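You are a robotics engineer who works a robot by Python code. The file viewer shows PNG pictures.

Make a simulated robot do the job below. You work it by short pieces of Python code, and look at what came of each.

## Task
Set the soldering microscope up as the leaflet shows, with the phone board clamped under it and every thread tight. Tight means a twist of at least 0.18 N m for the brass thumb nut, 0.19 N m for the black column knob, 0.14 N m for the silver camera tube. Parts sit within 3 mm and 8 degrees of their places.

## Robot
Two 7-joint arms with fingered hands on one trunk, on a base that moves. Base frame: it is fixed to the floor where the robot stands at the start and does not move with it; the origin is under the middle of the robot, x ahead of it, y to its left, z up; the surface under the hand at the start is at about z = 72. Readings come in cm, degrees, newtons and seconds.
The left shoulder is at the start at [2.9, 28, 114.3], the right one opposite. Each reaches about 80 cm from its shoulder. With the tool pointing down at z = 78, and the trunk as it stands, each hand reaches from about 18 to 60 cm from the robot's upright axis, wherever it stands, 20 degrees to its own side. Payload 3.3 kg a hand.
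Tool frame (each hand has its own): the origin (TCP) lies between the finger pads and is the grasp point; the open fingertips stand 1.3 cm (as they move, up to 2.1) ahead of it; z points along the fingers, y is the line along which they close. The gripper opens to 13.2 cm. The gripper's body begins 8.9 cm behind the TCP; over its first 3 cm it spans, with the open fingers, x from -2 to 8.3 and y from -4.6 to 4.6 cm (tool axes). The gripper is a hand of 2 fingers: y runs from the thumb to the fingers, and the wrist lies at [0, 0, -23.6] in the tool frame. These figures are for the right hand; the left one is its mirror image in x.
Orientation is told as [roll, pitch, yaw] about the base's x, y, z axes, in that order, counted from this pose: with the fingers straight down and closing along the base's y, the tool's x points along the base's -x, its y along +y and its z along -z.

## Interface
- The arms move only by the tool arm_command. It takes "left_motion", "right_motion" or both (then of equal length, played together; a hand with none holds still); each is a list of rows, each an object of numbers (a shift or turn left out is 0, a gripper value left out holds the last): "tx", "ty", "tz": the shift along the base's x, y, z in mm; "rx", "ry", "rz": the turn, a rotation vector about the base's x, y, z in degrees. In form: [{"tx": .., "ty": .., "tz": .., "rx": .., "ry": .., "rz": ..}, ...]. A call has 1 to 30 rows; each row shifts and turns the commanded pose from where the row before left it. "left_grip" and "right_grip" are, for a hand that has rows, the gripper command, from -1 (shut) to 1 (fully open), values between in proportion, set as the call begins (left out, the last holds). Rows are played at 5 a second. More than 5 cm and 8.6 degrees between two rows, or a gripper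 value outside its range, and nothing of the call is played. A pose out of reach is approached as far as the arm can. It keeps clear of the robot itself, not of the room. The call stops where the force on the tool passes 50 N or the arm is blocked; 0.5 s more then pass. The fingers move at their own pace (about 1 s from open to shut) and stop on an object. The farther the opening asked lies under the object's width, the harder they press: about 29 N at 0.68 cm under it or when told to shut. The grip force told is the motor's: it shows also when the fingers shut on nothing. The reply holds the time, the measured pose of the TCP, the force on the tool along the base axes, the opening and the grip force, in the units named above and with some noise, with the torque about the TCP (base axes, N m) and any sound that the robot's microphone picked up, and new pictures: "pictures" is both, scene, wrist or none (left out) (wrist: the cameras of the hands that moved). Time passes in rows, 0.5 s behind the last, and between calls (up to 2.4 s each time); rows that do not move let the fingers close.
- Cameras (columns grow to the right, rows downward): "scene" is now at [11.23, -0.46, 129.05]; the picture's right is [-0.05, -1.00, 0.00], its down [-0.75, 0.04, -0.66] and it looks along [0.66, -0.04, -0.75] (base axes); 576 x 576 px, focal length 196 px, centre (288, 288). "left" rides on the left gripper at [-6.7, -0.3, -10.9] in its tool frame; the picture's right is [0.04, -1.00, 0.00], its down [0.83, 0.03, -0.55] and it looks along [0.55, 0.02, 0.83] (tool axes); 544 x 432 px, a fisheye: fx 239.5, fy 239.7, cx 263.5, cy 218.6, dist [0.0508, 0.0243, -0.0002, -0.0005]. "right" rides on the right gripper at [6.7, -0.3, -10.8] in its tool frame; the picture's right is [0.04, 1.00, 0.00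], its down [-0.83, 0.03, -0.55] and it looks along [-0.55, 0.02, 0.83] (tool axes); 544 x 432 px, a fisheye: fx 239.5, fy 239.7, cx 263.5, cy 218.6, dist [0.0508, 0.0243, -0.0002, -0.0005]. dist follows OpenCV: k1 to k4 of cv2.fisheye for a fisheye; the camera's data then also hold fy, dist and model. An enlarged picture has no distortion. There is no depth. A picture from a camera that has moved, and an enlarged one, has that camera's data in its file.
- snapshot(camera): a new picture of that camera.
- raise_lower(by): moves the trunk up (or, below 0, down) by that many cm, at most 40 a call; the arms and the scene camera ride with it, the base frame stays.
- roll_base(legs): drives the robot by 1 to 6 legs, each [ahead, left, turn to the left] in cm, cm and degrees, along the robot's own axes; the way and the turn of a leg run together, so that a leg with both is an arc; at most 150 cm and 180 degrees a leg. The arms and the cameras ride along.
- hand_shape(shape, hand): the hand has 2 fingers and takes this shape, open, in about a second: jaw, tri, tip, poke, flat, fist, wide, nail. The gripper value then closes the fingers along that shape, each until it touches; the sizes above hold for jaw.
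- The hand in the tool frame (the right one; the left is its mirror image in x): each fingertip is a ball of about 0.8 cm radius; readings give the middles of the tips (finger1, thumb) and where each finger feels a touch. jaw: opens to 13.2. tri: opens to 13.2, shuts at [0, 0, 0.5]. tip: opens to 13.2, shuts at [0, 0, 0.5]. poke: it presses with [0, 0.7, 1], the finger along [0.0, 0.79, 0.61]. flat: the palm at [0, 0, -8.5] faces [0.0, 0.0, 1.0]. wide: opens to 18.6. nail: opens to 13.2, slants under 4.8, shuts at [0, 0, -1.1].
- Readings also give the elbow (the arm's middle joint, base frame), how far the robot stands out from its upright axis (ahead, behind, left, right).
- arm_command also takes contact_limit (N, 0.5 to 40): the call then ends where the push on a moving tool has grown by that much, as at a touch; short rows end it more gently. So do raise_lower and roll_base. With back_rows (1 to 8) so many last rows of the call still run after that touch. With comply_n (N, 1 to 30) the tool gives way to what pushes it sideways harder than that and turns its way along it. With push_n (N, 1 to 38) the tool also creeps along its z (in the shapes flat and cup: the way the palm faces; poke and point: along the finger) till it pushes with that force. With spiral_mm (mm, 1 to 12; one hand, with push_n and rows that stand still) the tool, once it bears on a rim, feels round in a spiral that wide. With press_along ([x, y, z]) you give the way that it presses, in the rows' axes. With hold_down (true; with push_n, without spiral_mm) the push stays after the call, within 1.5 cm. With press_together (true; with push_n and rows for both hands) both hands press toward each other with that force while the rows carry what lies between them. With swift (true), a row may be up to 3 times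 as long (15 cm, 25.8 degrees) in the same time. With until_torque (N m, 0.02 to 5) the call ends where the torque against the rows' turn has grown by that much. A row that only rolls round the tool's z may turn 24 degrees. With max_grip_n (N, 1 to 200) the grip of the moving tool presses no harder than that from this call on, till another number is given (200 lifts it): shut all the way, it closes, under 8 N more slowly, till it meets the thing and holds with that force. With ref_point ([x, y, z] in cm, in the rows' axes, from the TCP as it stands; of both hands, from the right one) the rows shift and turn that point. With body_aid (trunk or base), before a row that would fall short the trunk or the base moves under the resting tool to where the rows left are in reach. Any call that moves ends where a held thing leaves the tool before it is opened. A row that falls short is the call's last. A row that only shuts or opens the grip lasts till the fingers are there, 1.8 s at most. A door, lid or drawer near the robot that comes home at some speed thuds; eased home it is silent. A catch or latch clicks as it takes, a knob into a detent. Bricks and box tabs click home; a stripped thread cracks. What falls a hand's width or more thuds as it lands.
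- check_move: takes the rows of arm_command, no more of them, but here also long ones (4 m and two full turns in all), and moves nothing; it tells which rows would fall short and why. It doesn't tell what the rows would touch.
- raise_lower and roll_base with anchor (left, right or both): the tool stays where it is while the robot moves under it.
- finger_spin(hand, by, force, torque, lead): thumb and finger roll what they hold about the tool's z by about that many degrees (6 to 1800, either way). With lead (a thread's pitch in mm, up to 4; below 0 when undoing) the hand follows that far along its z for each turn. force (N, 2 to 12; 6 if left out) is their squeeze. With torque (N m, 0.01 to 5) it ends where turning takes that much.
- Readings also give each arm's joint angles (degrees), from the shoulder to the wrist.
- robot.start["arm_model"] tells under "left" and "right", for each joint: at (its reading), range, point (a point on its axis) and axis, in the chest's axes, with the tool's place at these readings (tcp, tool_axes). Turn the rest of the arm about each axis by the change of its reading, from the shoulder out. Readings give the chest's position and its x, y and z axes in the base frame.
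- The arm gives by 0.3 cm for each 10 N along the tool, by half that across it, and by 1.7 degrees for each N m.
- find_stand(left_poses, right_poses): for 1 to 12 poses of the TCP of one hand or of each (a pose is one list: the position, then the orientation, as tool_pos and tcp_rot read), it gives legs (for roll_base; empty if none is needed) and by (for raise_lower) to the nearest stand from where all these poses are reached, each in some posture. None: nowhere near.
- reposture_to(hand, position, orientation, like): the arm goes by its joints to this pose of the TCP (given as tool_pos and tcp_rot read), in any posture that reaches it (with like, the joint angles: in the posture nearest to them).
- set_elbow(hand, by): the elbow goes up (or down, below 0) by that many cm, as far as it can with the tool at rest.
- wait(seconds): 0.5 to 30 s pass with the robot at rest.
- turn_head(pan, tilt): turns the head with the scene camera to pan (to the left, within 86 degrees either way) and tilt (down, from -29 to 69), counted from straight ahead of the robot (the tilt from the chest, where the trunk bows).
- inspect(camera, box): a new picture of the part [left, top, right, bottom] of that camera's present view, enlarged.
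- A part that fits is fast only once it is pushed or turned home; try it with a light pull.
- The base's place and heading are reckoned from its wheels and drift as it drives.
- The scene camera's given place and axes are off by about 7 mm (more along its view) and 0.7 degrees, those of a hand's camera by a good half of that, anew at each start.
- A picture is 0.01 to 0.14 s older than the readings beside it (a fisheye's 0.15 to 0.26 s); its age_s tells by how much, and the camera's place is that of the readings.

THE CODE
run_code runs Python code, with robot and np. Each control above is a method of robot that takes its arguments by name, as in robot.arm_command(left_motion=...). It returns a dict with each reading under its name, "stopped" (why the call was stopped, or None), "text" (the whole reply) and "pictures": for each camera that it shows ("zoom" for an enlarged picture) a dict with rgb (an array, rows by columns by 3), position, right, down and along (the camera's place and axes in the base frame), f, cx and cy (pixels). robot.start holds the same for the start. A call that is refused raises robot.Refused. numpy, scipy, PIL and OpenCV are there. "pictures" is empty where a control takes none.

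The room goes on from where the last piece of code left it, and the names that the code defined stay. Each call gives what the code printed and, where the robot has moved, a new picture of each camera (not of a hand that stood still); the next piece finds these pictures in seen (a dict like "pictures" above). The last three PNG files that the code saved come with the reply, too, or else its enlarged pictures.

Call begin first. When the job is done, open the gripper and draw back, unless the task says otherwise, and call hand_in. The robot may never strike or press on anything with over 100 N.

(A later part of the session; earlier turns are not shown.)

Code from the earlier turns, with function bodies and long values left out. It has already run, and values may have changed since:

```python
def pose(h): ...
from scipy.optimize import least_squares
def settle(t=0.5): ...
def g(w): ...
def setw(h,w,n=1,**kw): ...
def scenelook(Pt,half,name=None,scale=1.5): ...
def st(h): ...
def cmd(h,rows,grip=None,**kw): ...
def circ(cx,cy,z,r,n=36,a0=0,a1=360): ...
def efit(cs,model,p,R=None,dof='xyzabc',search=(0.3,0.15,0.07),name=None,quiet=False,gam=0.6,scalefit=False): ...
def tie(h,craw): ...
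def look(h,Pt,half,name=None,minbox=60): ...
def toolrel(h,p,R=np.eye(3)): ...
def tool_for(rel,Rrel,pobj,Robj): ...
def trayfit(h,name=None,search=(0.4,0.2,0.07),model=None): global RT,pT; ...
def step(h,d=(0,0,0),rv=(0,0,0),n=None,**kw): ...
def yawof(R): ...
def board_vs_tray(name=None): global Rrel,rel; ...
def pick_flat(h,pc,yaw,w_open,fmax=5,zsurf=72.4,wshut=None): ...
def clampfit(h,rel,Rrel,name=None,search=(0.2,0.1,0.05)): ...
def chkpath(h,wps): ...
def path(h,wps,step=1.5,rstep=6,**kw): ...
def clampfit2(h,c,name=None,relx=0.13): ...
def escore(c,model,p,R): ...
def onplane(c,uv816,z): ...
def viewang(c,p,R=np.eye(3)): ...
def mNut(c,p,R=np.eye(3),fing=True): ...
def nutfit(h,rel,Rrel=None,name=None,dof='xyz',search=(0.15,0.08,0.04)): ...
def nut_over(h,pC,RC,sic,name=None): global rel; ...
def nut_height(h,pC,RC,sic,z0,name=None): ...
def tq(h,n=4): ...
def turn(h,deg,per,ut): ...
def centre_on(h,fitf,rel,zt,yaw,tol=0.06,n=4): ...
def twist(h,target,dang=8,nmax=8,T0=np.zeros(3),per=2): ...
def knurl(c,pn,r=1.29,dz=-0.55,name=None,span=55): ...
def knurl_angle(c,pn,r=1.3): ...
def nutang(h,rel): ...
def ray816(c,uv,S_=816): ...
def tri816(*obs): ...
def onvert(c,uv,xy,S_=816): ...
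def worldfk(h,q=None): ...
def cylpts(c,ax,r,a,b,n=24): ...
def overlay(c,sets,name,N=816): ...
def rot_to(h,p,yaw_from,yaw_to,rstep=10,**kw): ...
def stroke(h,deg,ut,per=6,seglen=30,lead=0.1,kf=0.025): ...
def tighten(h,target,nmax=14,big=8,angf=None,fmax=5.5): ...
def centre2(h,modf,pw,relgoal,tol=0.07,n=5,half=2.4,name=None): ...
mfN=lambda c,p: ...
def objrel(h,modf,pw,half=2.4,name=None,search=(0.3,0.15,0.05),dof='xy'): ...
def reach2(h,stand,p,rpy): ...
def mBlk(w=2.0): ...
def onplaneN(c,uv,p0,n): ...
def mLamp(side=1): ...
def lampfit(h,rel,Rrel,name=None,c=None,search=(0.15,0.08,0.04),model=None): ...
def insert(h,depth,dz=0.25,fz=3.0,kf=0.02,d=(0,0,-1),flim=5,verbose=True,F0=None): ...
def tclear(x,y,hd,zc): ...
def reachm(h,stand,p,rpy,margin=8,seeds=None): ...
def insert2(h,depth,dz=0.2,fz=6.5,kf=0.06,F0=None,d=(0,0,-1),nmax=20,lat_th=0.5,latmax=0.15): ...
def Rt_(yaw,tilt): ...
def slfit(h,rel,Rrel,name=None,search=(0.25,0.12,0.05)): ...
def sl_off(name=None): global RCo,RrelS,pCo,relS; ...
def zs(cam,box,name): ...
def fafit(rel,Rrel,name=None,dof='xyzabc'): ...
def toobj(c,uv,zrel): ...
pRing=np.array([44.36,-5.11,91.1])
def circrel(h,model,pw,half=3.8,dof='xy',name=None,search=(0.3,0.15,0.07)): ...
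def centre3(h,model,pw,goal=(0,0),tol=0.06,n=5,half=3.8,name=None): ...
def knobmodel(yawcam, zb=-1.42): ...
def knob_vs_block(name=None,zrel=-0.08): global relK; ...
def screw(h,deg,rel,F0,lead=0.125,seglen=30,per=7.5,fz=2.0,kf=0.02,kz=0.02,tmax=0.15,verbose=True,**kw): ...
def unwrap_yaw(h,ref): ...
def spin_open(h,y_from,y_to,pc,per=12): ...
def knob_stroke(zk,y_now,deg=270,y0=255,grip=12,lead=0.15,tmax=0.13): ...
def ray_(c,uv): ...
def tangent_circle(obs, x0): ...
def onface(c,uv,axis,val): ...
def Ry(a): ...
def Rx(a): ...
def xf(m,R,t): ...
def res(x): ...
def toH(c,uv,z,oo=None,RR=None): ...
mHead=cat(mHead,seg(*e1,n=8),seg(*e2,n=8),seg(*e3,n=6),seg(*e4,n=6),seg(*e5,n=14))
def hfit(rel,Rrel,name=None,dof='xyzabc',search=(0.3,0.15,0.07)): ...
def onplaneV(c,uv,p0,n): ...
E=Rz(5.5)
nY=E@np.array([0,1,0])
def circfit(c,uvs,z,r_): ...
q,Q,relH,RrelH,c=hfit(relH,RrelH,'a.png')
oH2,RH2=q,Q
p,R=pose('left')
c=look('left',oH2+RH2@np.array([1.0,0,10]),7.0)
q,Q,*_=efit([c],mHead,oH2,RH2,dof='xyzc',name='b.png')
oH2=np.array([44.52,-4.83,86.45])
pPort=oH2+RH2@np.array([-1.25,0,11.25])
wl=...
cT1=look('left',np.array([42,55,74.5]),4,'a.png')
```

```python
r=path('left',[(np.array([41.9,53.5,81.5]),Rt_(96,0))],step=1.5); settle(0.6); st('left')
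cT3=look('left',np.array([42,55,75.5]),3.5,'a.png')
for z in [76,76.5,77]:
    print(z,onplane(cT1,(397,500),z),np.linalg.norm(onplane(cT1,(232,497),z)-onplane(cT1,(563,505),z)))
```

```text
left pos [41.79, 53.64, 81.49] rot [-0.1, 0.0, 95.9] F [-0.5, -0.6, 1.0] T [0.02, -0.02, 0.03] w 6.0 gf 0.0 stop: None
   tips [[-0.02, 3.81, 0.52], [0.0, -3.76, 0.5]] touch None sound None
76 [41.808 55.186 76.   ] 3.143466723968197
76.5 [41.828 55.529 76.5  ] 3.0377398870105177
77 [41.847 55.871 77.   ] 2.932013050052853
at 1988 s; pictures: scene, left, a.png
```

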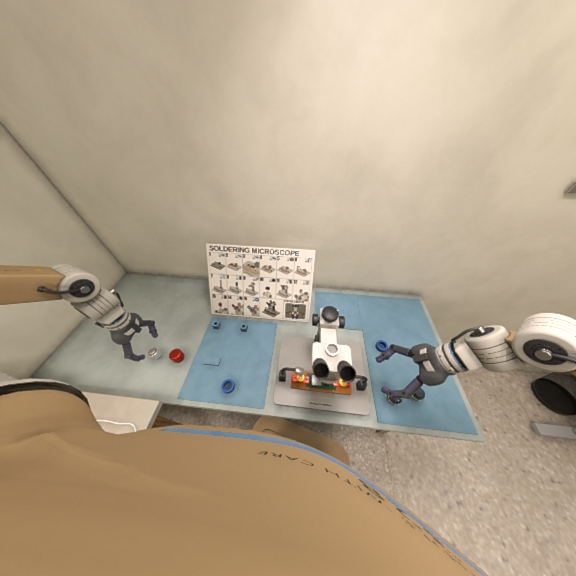

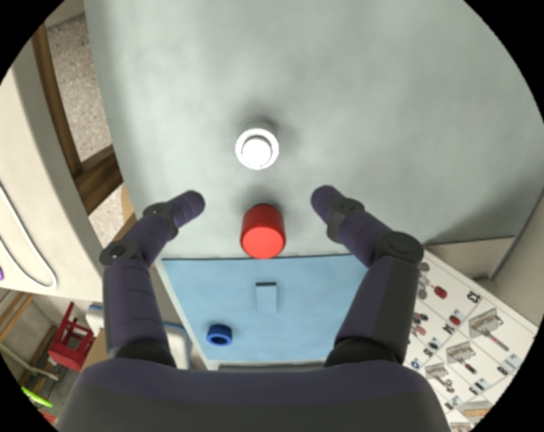

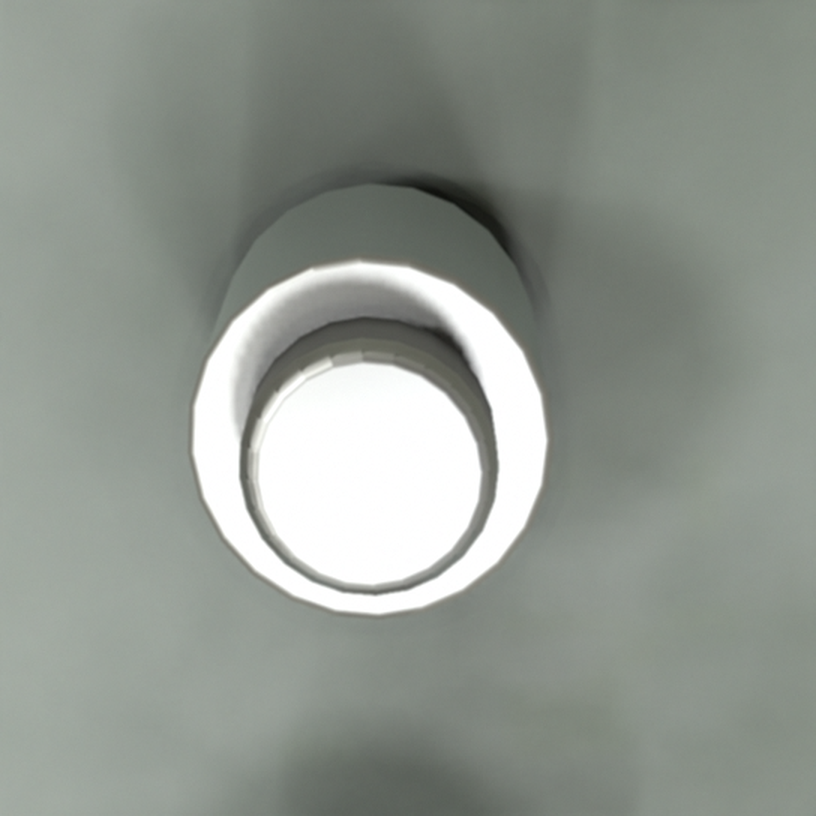

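```python
print('shoulder',tri816((cT1,(397,499)),(cT3,(369,439))))
print('top',tri816((cT1,(391,555)),(cT3,(370,474))))
print('bottom edge',tri816((cT1,(408,209)),(cT3,(380,184))))
mSh=circ(0,0,0,1.53,n=40)
pTb,_R,*_=efit([cT1,cT3],mSh,tri816((cT1,(397,499)),(cT3,(369,439)))[0],np.eye(3),dof='xyzs',name='a.png')
pTt,_R,*_=efit([cT1,cT3],circ(0,0,0,0.9,n=30),tri816((cT1,(391,555)),(cT3,(370,474)))[0],np.eye(3),dof='xyzs',search=(0.1,0.05))
cam=np.array(cT1['position']); u=(cam-pTb)[:2]; u/=np.linalg.norm(u)
print('body bottom z',onvert(cT1,(408,209),pTb[:2]+u*1.53), onvert(cT3,(380,184),pTb[:2]+u*1.53))
```

```text
shoulder (array([41.746, 55.012, 75.722]), [0.051, 0.051])
top (array([41.756, 54.989, 76.61 ]), [0.03, 0.03])
bottom edge (array([41.696, 56.6  , 72.869]), [0.045, 0.045])
fit [41.792 54.968 75.823] rpy [0. 0. 0.] sc 1.012 inl 39/80 med 0.012
fit [41.724 54.967 76.628] rpy [0. 0. 0.] sc 1.047 inl 41/60 med 0.008
body bottom z [41.734 56.507 72.685] [41.646 56.508 72.34 ]
at 1988 s; pictures: a.png
```

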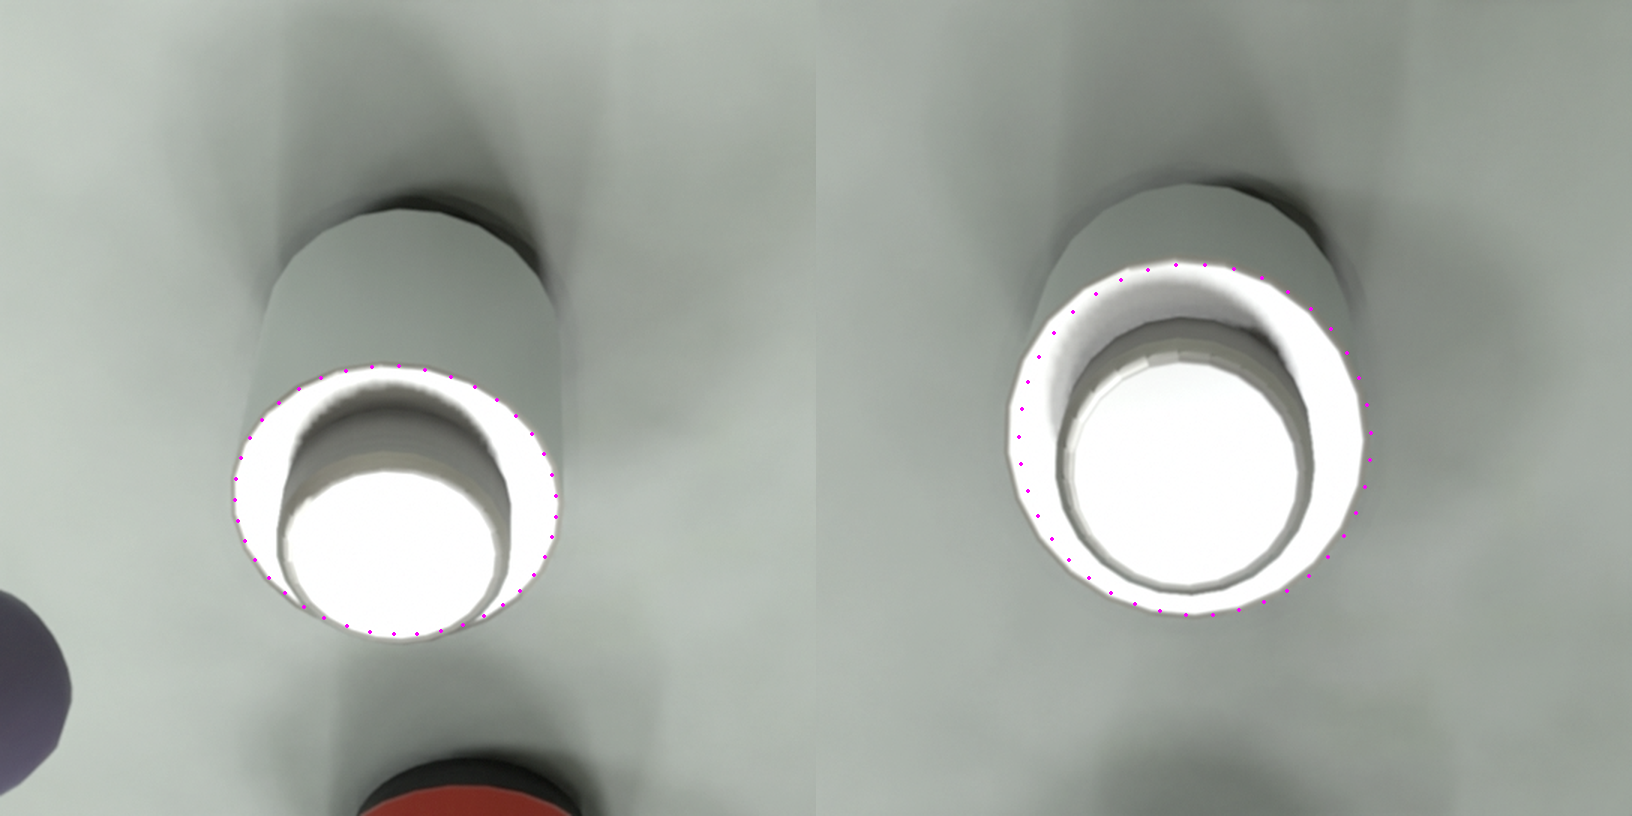

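```python
mSh=circ(0,0,0,1.57,n=30,a0=96-130,a1=96+130)
r=path('left',[(np.array([41.75,55.0,78.5]),Rt_(96,0)),(np.array([41.75,55.0,75.65]),Rt_(96,0))],step=0.8,contact_limit=4); settle(0.5); st('left')
q,rel=centre3('left',mSh,np.array([41.75,55.0,75.8]),goal=(0,0),tol=0.06,half=2.8,name='a.png')
q2,rel2=circrel('left',mSh,q,half=2.8,dof='xyz'); print(q2,rel2)
setw('left',3.7,n=2); r=cmd('left',[{}]*4,grip=-1,max_grip_n=14); st('left')
q2,relT=circrel('left',mSh,q,half=2.8,dof='xy',name='b.png'); print(q2,relT)
p,R=pose('left')
r=path('left',[(p+np.array([0,0,6]),R)],step=0.8); settle(0.5); st('left')
p,R=pose('left'); print(circrel('left',mSh,p+R@relT,half=2.8,dof='xy',name='c.png'))
```

```text
left pos [41.8, 55.03, 75.82] rot [-0.1, 0.0, 95.9] F [-0.1, 0.5, 1.0] T [-0.02, 0.0, 0.02] w 6.0 gf 0.2 stop: None
   tips [[-0.02, 3.81, 0.52], [0.0, -3.76, 0.5]] touch None sound None
 rel [-0.015  0.087 -0.043] obj [41.701 55.044 75.8  ]
 rel [-0.052  0.04  -0.04 ] obj [41.684 55.087 75.8  ]
 rel [-0.013  0.016 -0.096] obj [41.681 55.092 75.8  ]
[41.683 55.056 75.722] [ 0.023  0.018 -0.018]
left pos [41.72, 55.05, 75.65] rot [-0.1, 0.0, 95.9] F [0.6, -0.2, -1.3] T [0.01, 0.01, 0.01] w 2.65 gf 14.3 stop: None
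   tips [[0.0, 2.23, 0.49], [0.0, -2.07, 0.52]] touch [[-0.11, 1.73, 0.46], [-0.03, -1.54, 0.53]] sound None
[41.614 55.122 75.8  ] [-0.047  0.083 -0.106]
left pos [41.65, 55.02, 81.48] rot [-0.1, 0.0, 95.9] F [-0.1, 0.0, -0.8] T [-0.04, 0.01, 0.02] w 2.65 gf 14.3 stop: None
   tips [[0.0, 2.23, 0.49], [0.0, -2.07, 0.52]] touch [[-0.1, 1.7, 0.49], [-0.05, -1.55, 0.4]] sound None
(array([41.585, 55.072, 81.586]), array([-0.012,  0.093, -0.027]))
at 1998 s; pictures: scene, left, a.png, b.png, c.png
```

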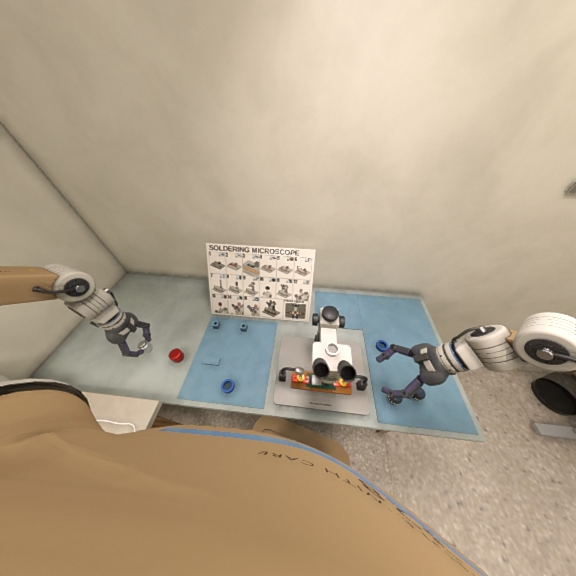

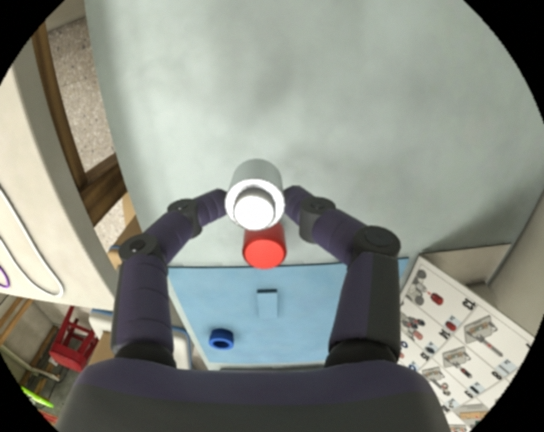

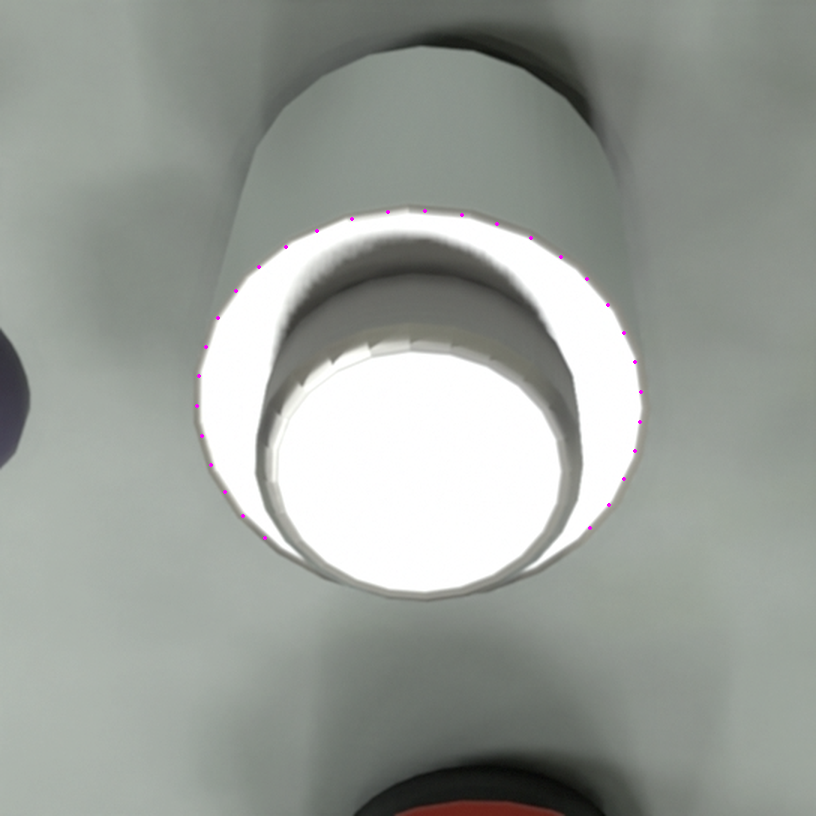

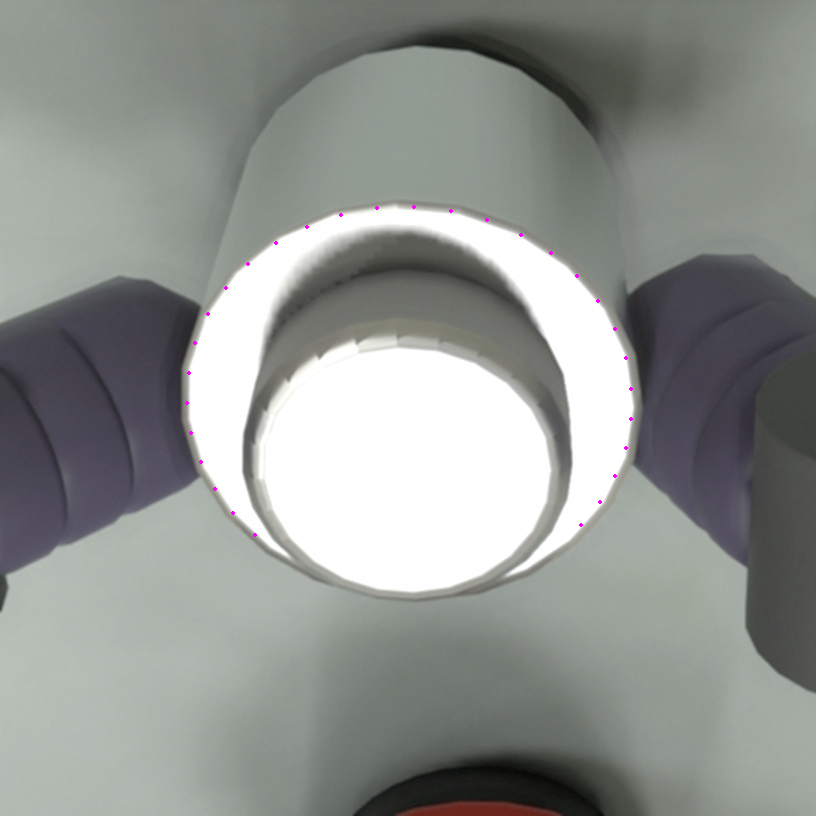

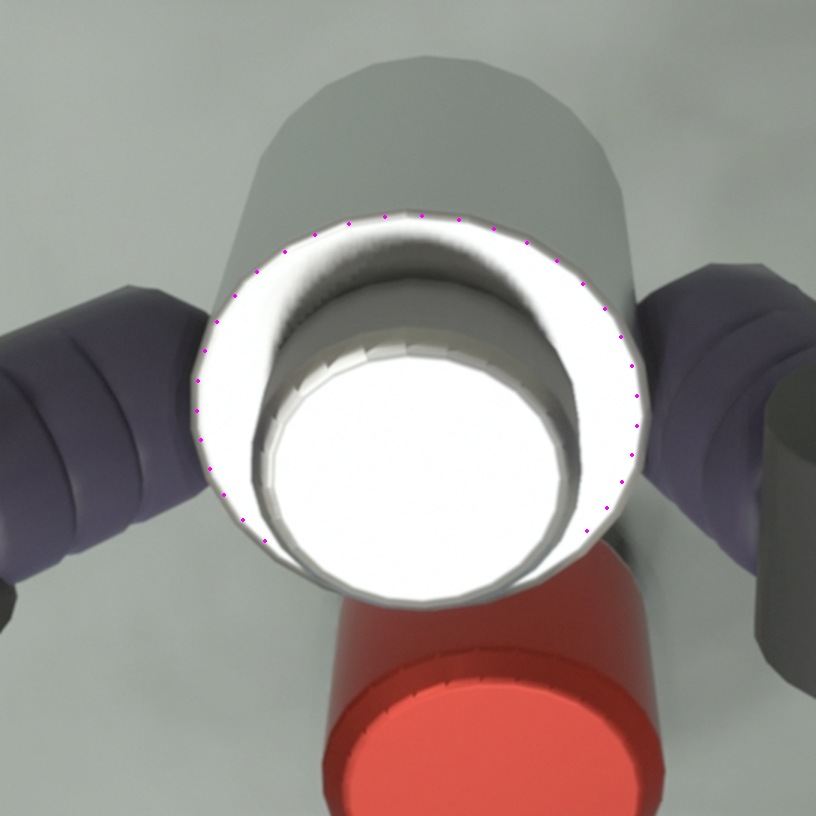

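```python
relT=np.array([-0.05,0.08,-0.15])
wr=[(np.array([47,-19,94.5]),Rt_(95.5,-35))]
print(chkpath('right',wr))
wl=[(np.array([47,49,88]),Rt_(96,0)),(np.array([50,33,95]),Rt_(110,0)),(np.array([47,12,105.5]),Rt_(150,0)),(np.array([45.5,-4.6,105.5]),Rt_(185.7,0)),(np.array([45.5,-4.6,102.6]),Rt_(185.7,0))]
print(chkpath('left',wl))
r=path('right',wr,step=2,rstep=6); st('right')
r=path('left',wl[:4],step=1.6,rstep=6); r=path('left',wl[4:],step=0.8,contact_limit=4); settle(0.6); st('left')
cP=look('left',pPort+np.array([0,0,2]),4,'a.png')
cPr=look('right',pPort+np.array([0,0,2]),4.5,'b.png')
```

```text
(1, 'every row is in reach\nright fingertips at the last pose, as now bent (base frame): [[43.1, -19.1, 94.0], [50.9, -18.4, 94.1]]')
(10, 'every row is in reach\nleft fingertips at the last pose, as now bent (base frame): [[45.8, -6.7, 102.1], [45.4, -2.4, 102.1]]')
right pos [46.98, -18.83, 94.34] rot [0.0, -34.8, 95.5] F [-0.6, 0.1, 0.3] T [0.0, -0.02, 0.02] w 6.18 gf 0.1 stop: None
   tips [[-0.01, 3.88, 0.59], [-0.01, -4.02, 0.56]] touch None sound None
left pos [45.38, -4.51, 102.62] rot [-0.1, -0.1, -173.9] F [0.1, 0.2, -0.8] T [0.01, 0.01, 0.0] w 2.65 gf 14.1 stop: None
   tips [[0.0, 2.23, 0.49], [-0.03, -2.12, 0.41]] touch [[-0.16, 1.76, 0.56], [-0.15, -1.45, 0.42]] sound None
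at 2013 s; pictures: scene, right, left, a.png, b.png
```

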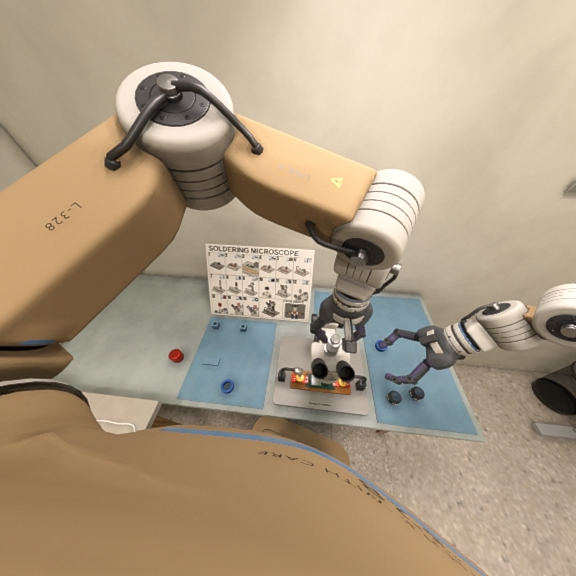

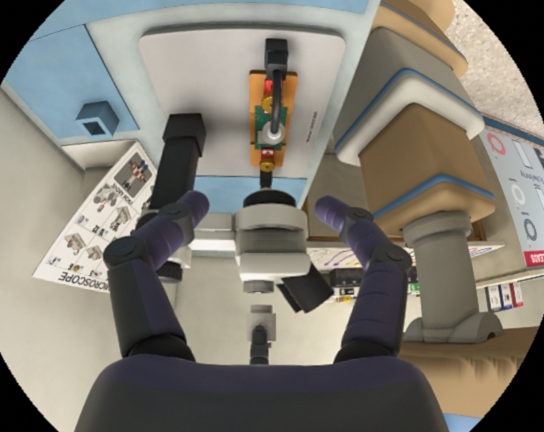

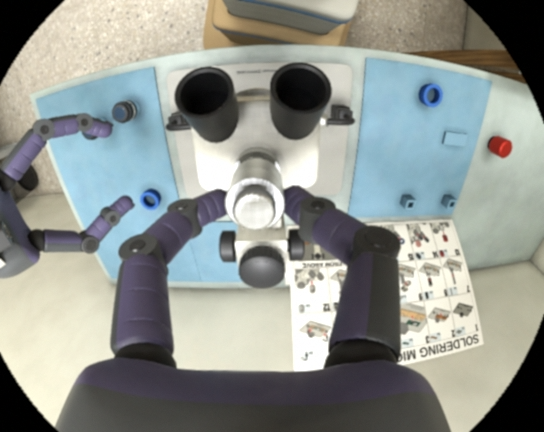

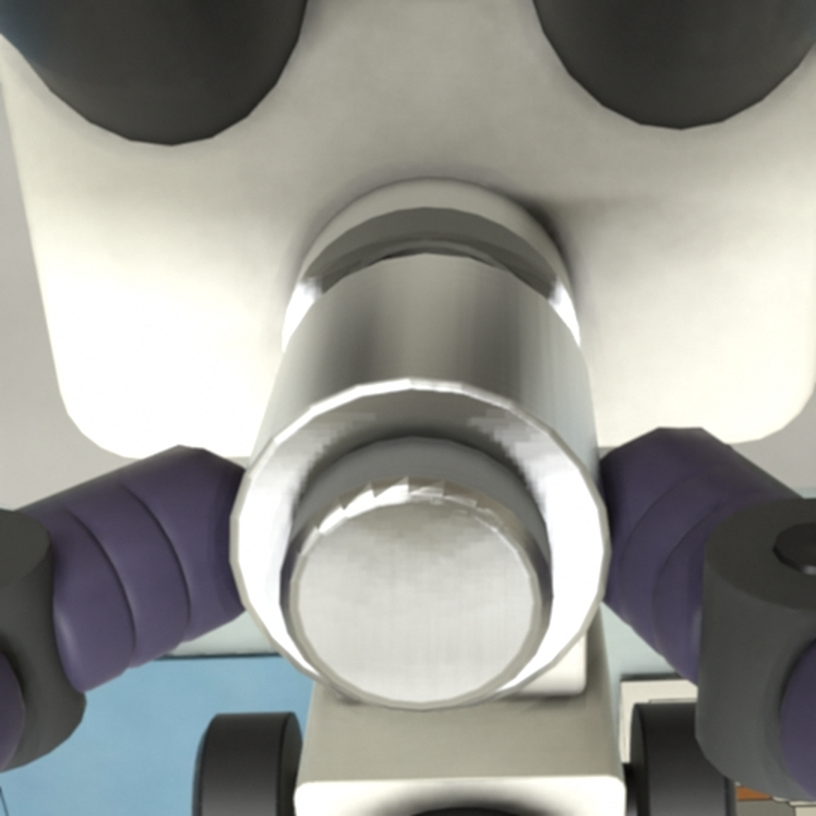

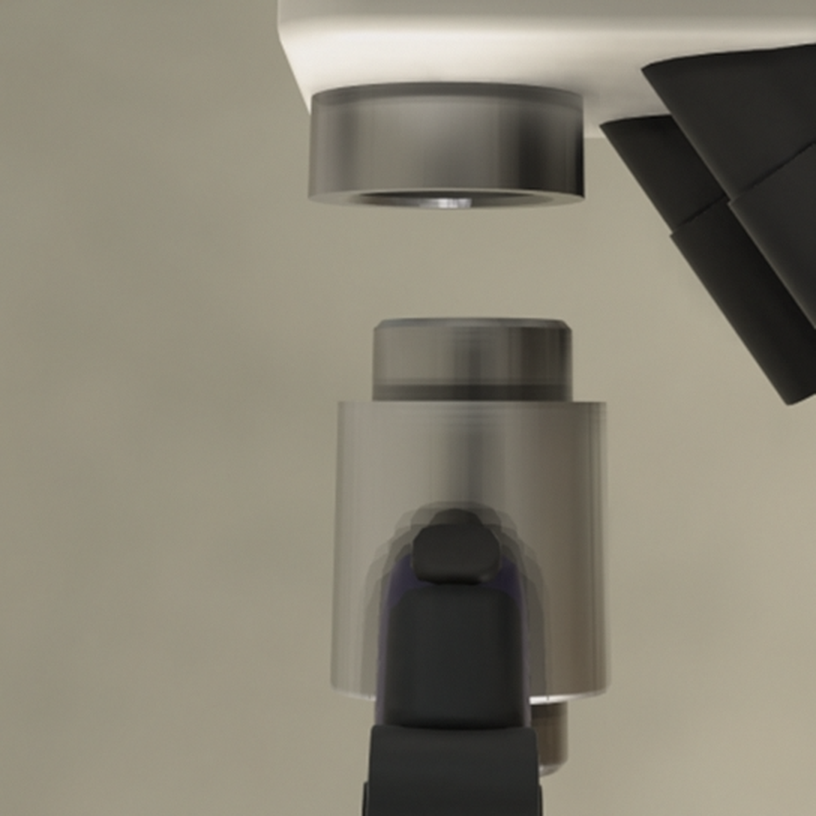

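```python
def mid_side(c,a,b,p0): 
    A_=E.T@(onplaneV(c,a,p0,nY)-p0); B_=E.T@(onplaneV(c,b,p0,nY)-p0); return ((A_+B_)/2).round(3),np.linalg.norm(A_-B_).round(3)
for nm,a,b in [('port base',(311,100),(583,100)),('port top',(308,197),(586,197)),('spigot',(373,330),(572,330)),('body low',(338,404),(607,404)),('body high',(331,688),(610,688))]:
    print(nm,mid_side(cPr,a,b,pPort))
def circfit2(c,uvs,z,r_,p0):
    Pp=np.array([onplane(c,uv,z)[:2] for uv in uvs])
    s=least_squares(lambda x:np.linalg.norm(Pp-x,axis=1)-r_,p0[:2]); return (E.T@(np.r_[s.x,0]-np.r_[p0[:2],0])).round(3),s.fun.round(2)
print('port',circfit2(cP,[(283,335),(297,283),(350,230),(430,208),(510,228),(565,283),(579,330)],97.72,1.7,pPort))
print('tube low',circfit2(cP,[(283,350),(320,293),(370,263),(432,253),(495,264),(548,298),(580,345)],100.1,1.6,pPort))
print('tube sh',circfit2(cP,[(230,535),(270,430),(415,378),(560,440),(611,550)],103.05,1.6,pPort))
print(pose('left'))
```

```text
port base (array([-0.067,  0.   , -1.247]), np.float64(3.387))
port top (array([-0.096,  0.   , -0.093]), np.float64(3.405))
spigot (array([-0.438, -0.   ,  1.425]), np.float64(2.385))
body low (array([-0.456, -0.   ,  2.244]), np.float64(3.185))
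body high (array([-0.494, -0.   ,  5.211]), np.float64(3.156))
port (array([0.04 , 0.038, 0.   ]), array([ 0.  ,  0.01, -0.01, -0.01,  0.01,  0.02, -0.01]))
tube low (array([-0.378,  0.129,  0.   ]), array([-0.02,  0.01,  0.01, -0.  ,  0.01,  0.  , -0.01]))
tube sh (array([-0.407,  0.073,  0.   ]), array([-0.04,  0.03,  0.  , -0.03,  0.  ]))
(array([ 45.38,  -4.51, 102.62]), array([[ 0.994,  0.106, -0.002],
       [ 0.106, -0.994,  0.002],
       [-0.002, -0.002, -1.   ]]))
at 2013 s; pictures: none, as the robot has not moved
```

```python
d=E@np.array([0.37,-0.08,-1.1])
cmd('left',[{'tx':d[0]*5,'ty':d[1]*5,'tz':d[2]*5}]*2+[{},{}]); st('left')
cP=look('left',pPort+np.array([0,0,1.5]),3.2,'a.png')
cPr=look('right',pPort+np.array([0,0,1]),3.5,'b.png')
```

```text
left pos [45.78, -4.61, 101.48] rot [-0.1, -0.1, -173.9] F [0.0, 0.2, -0.3] T [0.02, 0.01, 0.01] w 2.65 gf 14.3 stop: None
   tips [[0.0, 2.23, 0.49], [-0.03, -2.12, 0.41]] touch [[-0.14, 1.73, 0.47], [-0.04, -1.48, 0.49]] sound None
at 2013 s; pictures: scene, left, a.png, b.png
```

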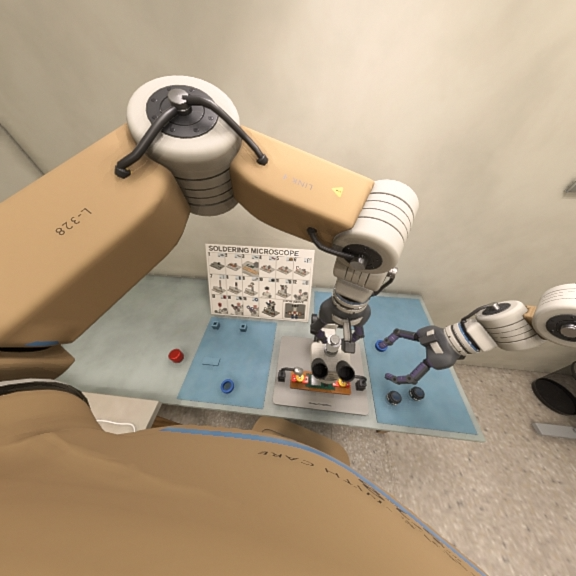

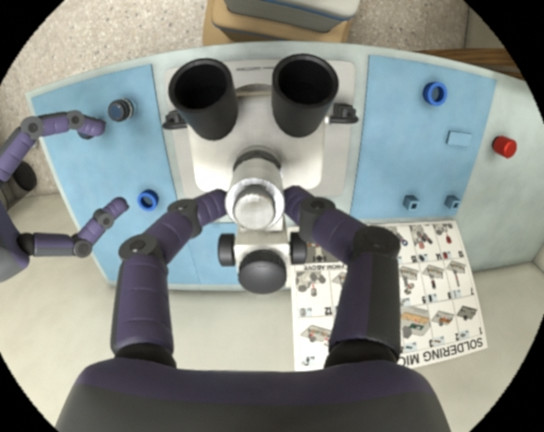

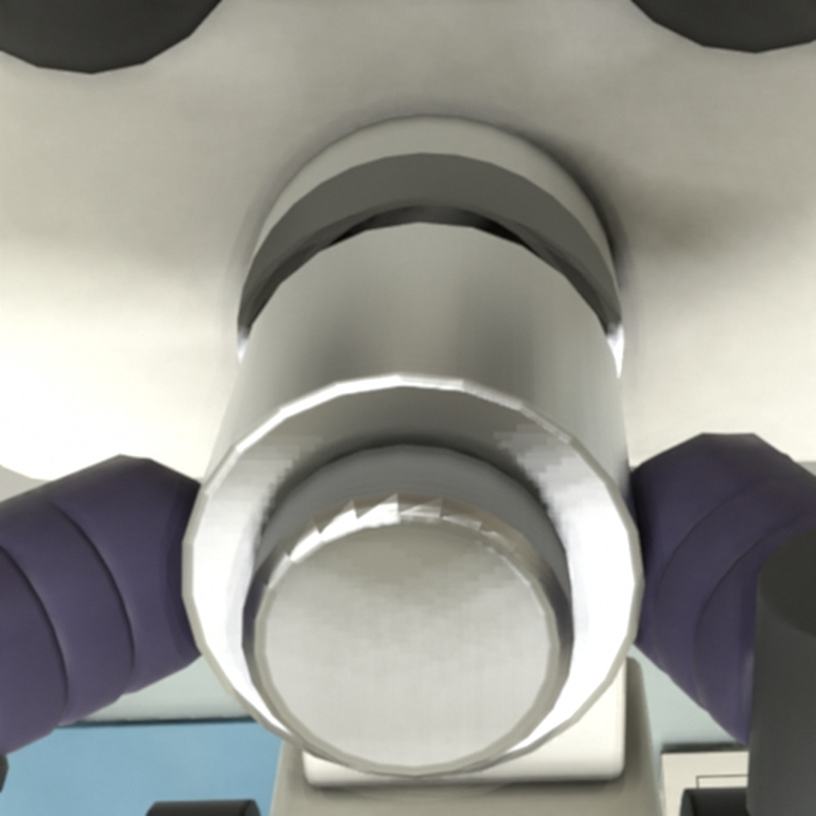

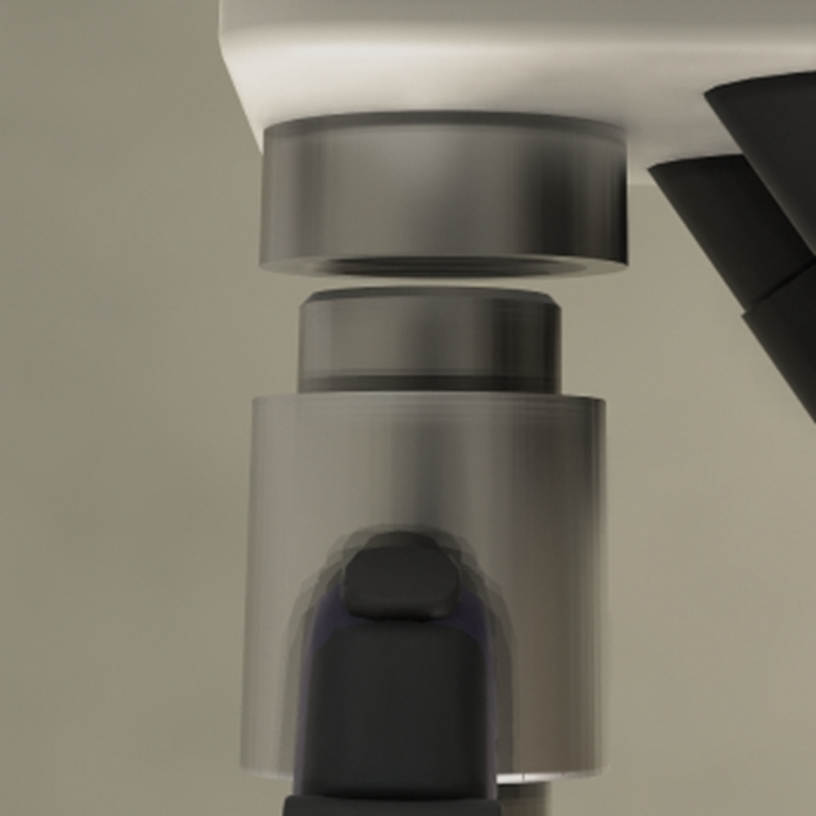

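```python
cmd('left',[{'tx':-1.2,'ty':-0.1},{},{}]); print(pose('left')[0])
T0,F0=tq('left',5); print(T0,F0)
insert('left',1.4,dz=0.12,fz=2.5,F0=F0); st('left')
cP=look('left',pPort+np.array([0,0,1.5]),3.2,'a.png')
cPr=look('right',pPort+np.array([0,0,1]),3.5,'b.png')
```

```text
[ 45.78  -4.71 101.62]
[-0.    -0.002 -0.002] [ 0.16  0.1  -0.36]
  s 0.25 F [-0.7 -0.2 -0.3] T [-0.02, 0.02, 0.01] 
  s 0.21 F [-0.3 -0.4 -0.6] T [-0.01, 0.01, 0.03] 
  s 0.44 F [ 0.5 -0.2  0.5] T [0.01, 0.0, 0.02] 
  s 0.43 F [-0.5 -0.7  0.9] T [-0.02, -0.02, -0.03] 
  s 0.56 F [ 0.7 -0.5  3.5] T [-0.02, 0.01, 0.0] 
left pos [45.5, -4.54, 101.05] rot [-0.1, -0.1, -173.9] F [0.9, -0.4, 3.1] T [-0.02, 0.01, 0.0] w 2.66 gf 14.0 stop: None
   tips [[0.0, 2.23, 0.49], [0.02, -1.96, 0.4]] touch [[-0.13, 1.65, 0.52], [-0.1, -1.5, 0.36]] sound None
at 2020 s; pictures: scene, left, a.png, b.png
```

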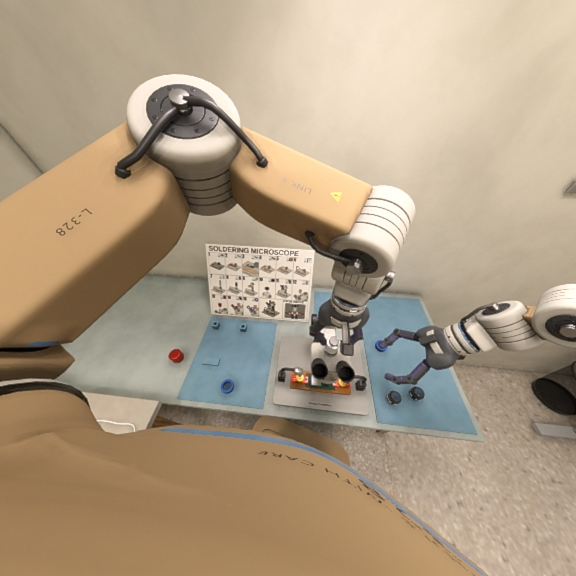

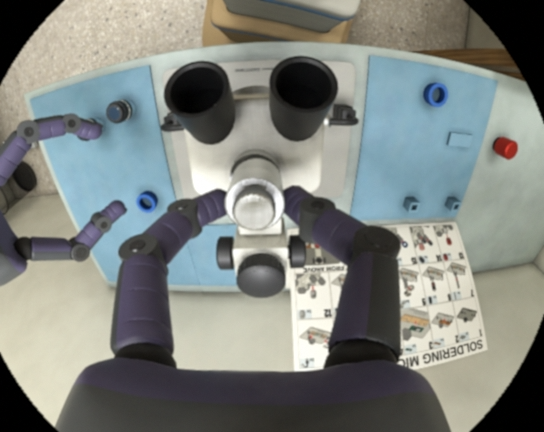

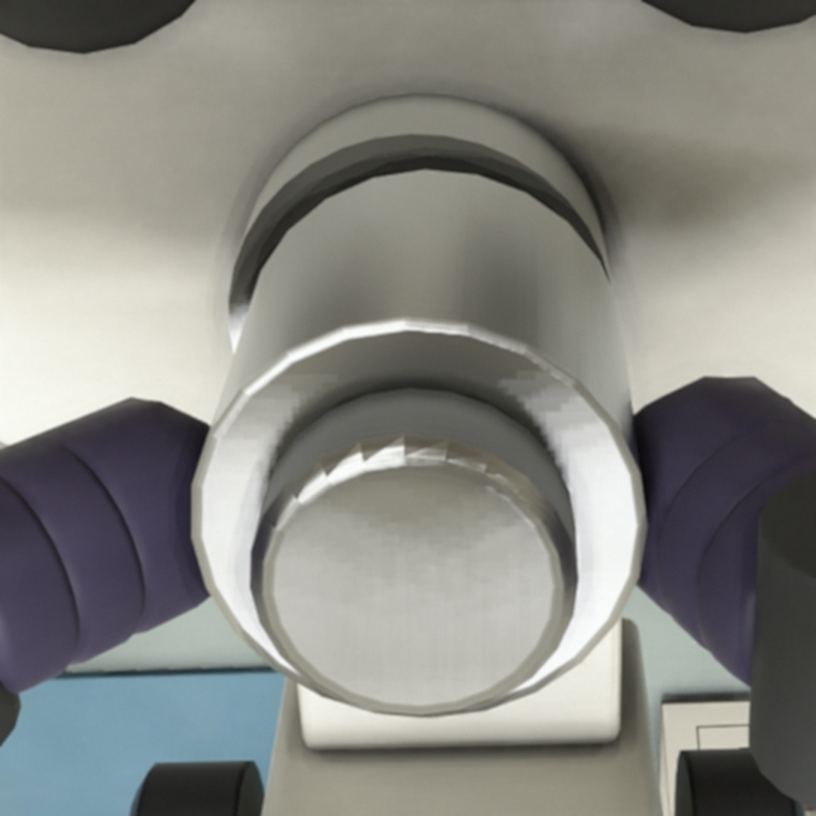

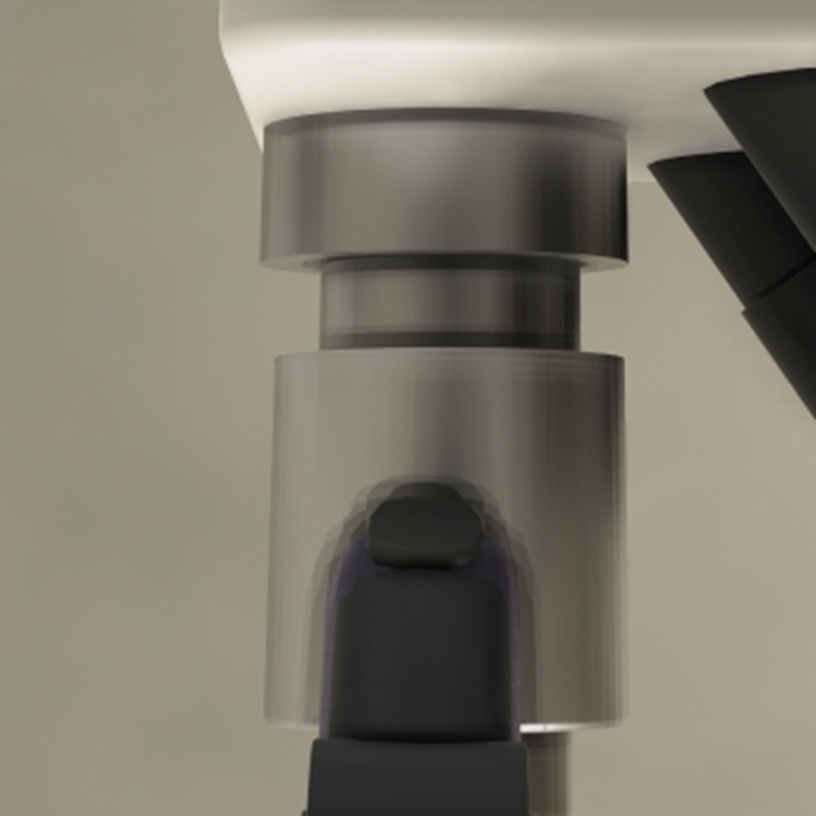

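```python
cmd('left',[{'tx':0.5,'ty':-0.8,'tz':0.3},{},{}]); print(pose('left')[0],tq('left',2)[1]-F0)
cP=look('left',pPort+np.array([0,0,1.5]),3.2,'a.png')
cPr=look('right',pPort+np.array([0,0,1]),3.5,'b.png')
insert('left',1.0,dz=0.1,fz=3.0,F0=F0); st('left')
cPr=look('right',pPort+np.array([0,0,1]),3.5,'c.png')
```

```text
[ 45.76  -4.6  101.14] [-0.16 -0.75  1.51]
  s 0.17 F [ 0.6 -0.8  3.5] T [0.03, 0.05, 0.0] 
left pos [45.72, -4.68, 100.97] rot [-0.1, -0.1, -173.9] F [0.8, -0.7, 3.1] T [0.03, 0.05, 0.0] w 2.66 gf 13.8 stop: None
   tips [[0.0, 2.23, 0.49], [0.02, -1.96, 0.4]] touch [[-0.09, 1.75, 0.52], [-0.07, -1.49, 0.47]] sound None
at 2023 s; pictures: scene, a.png, b.png, c.png
```

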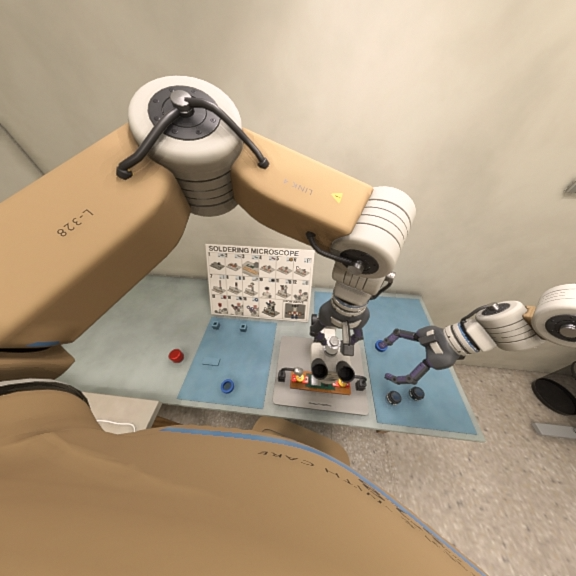

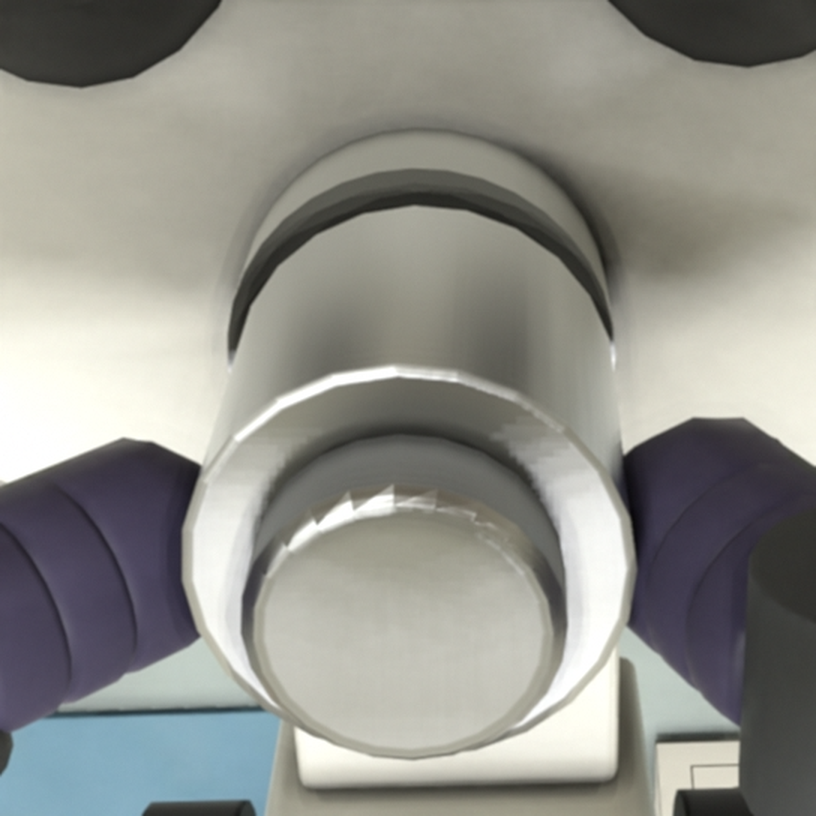

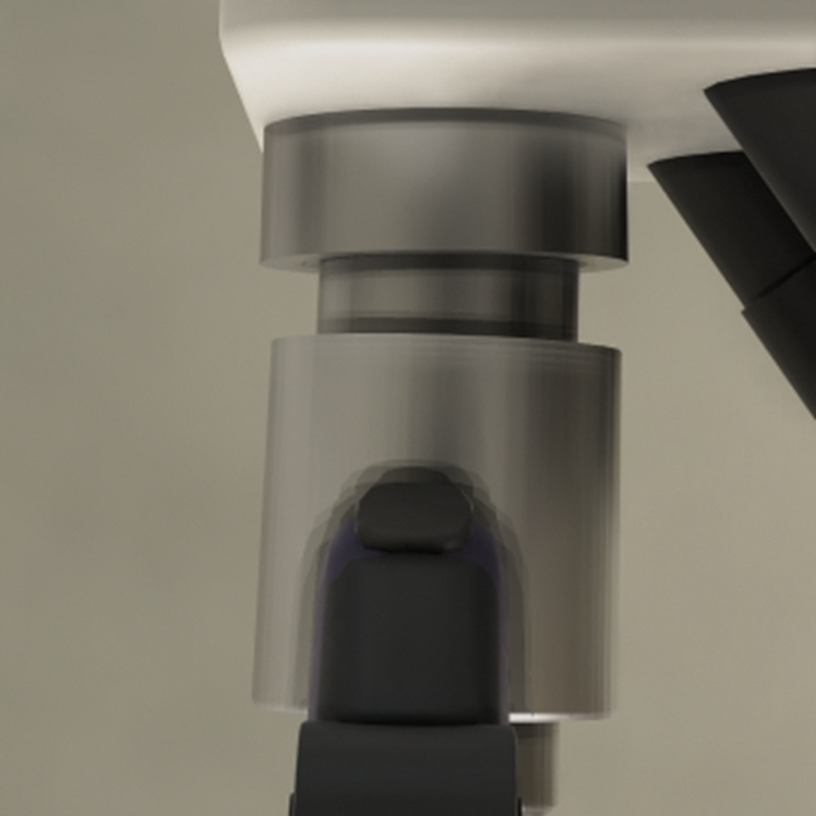

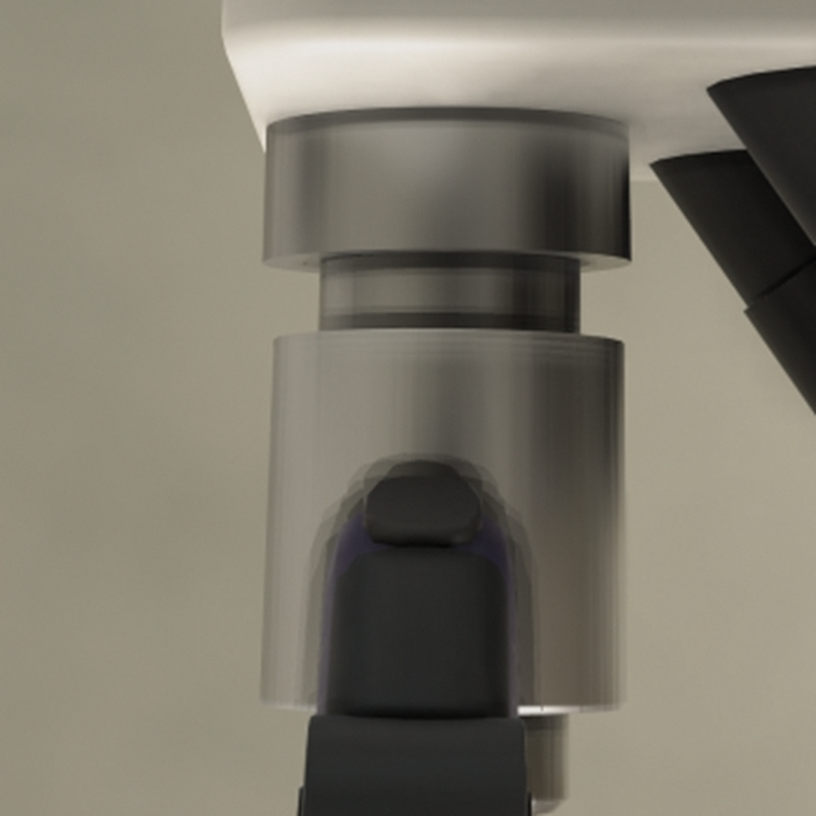

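```python
ok=screw('left',240,np.array([-0.07,0.08]),F0,lead=0.1,seglen=30,fz=2.5,tmax=0.1); st('left')
cPr=look('right',pPort+np.array([0,0,1]),3.5,'c.png')
```

```text
30 yaw 156 p [ 45.73  -4.79 100.83] F [-0.6 -0.2  0.1] Tz 0.07 w 2.61 j7 86.7  
  60 yaw 126 p [ 45.73  -4.77 100.75] F [-1.  -1.6 -0.7] Tz 0.02 w 2.61 j7 60.0  
  90 yaw 96 p [ 45.71  -4.8  100.7 ] F [-2.6 -1.8  1.6] Tz 0.03 w 2.61 j7 32.0  
 120 yaw 66 p [ 45.61  -4.81 100.68] F [-3.3 -2.3 -0.9] Tz 0.04 w 2.59 j7 1.8  
 150 yaw 36 p [ 45.39  -4.93 100.61] F [-2.1 -2.  -1.5] Tz 0.05 w 2.59 j7 -27.7  
 180 yaw 6 p [ 45.2   -4.79 100.69] F [-1.2  0.6 -1.5] Tz 0.03 w 2.58 j7 -58.1  
 210 yaw -24 p [ 45.23  -4.7  100.65] F [-0.2  3.1  1.7] Tz 0.04 w 2.59 j7 -87.8  
 240 yaw -54 p [ 45.23  -4.65 100.68] F [-0.2  2.6 -1.8] Tz 0.03 w 2.58 j7 -117.2  
left pos [45.23, -4.65, 100.68] rot [0.3, 0.2, -53.9] F [0.0, 2.7, -2.2] T [0.02, -0.09, 0.03] w 2.58 gf 13.8 stop: None
   tips [[0.0, 2.03, 0.47], [0.01, -2.14, 0.56]] touch [[-0.13, 1.66, 0.44], [-0.06, -1.48, 0.37]] sound None
at 2032 s; pictures: scene, left, c.png
```

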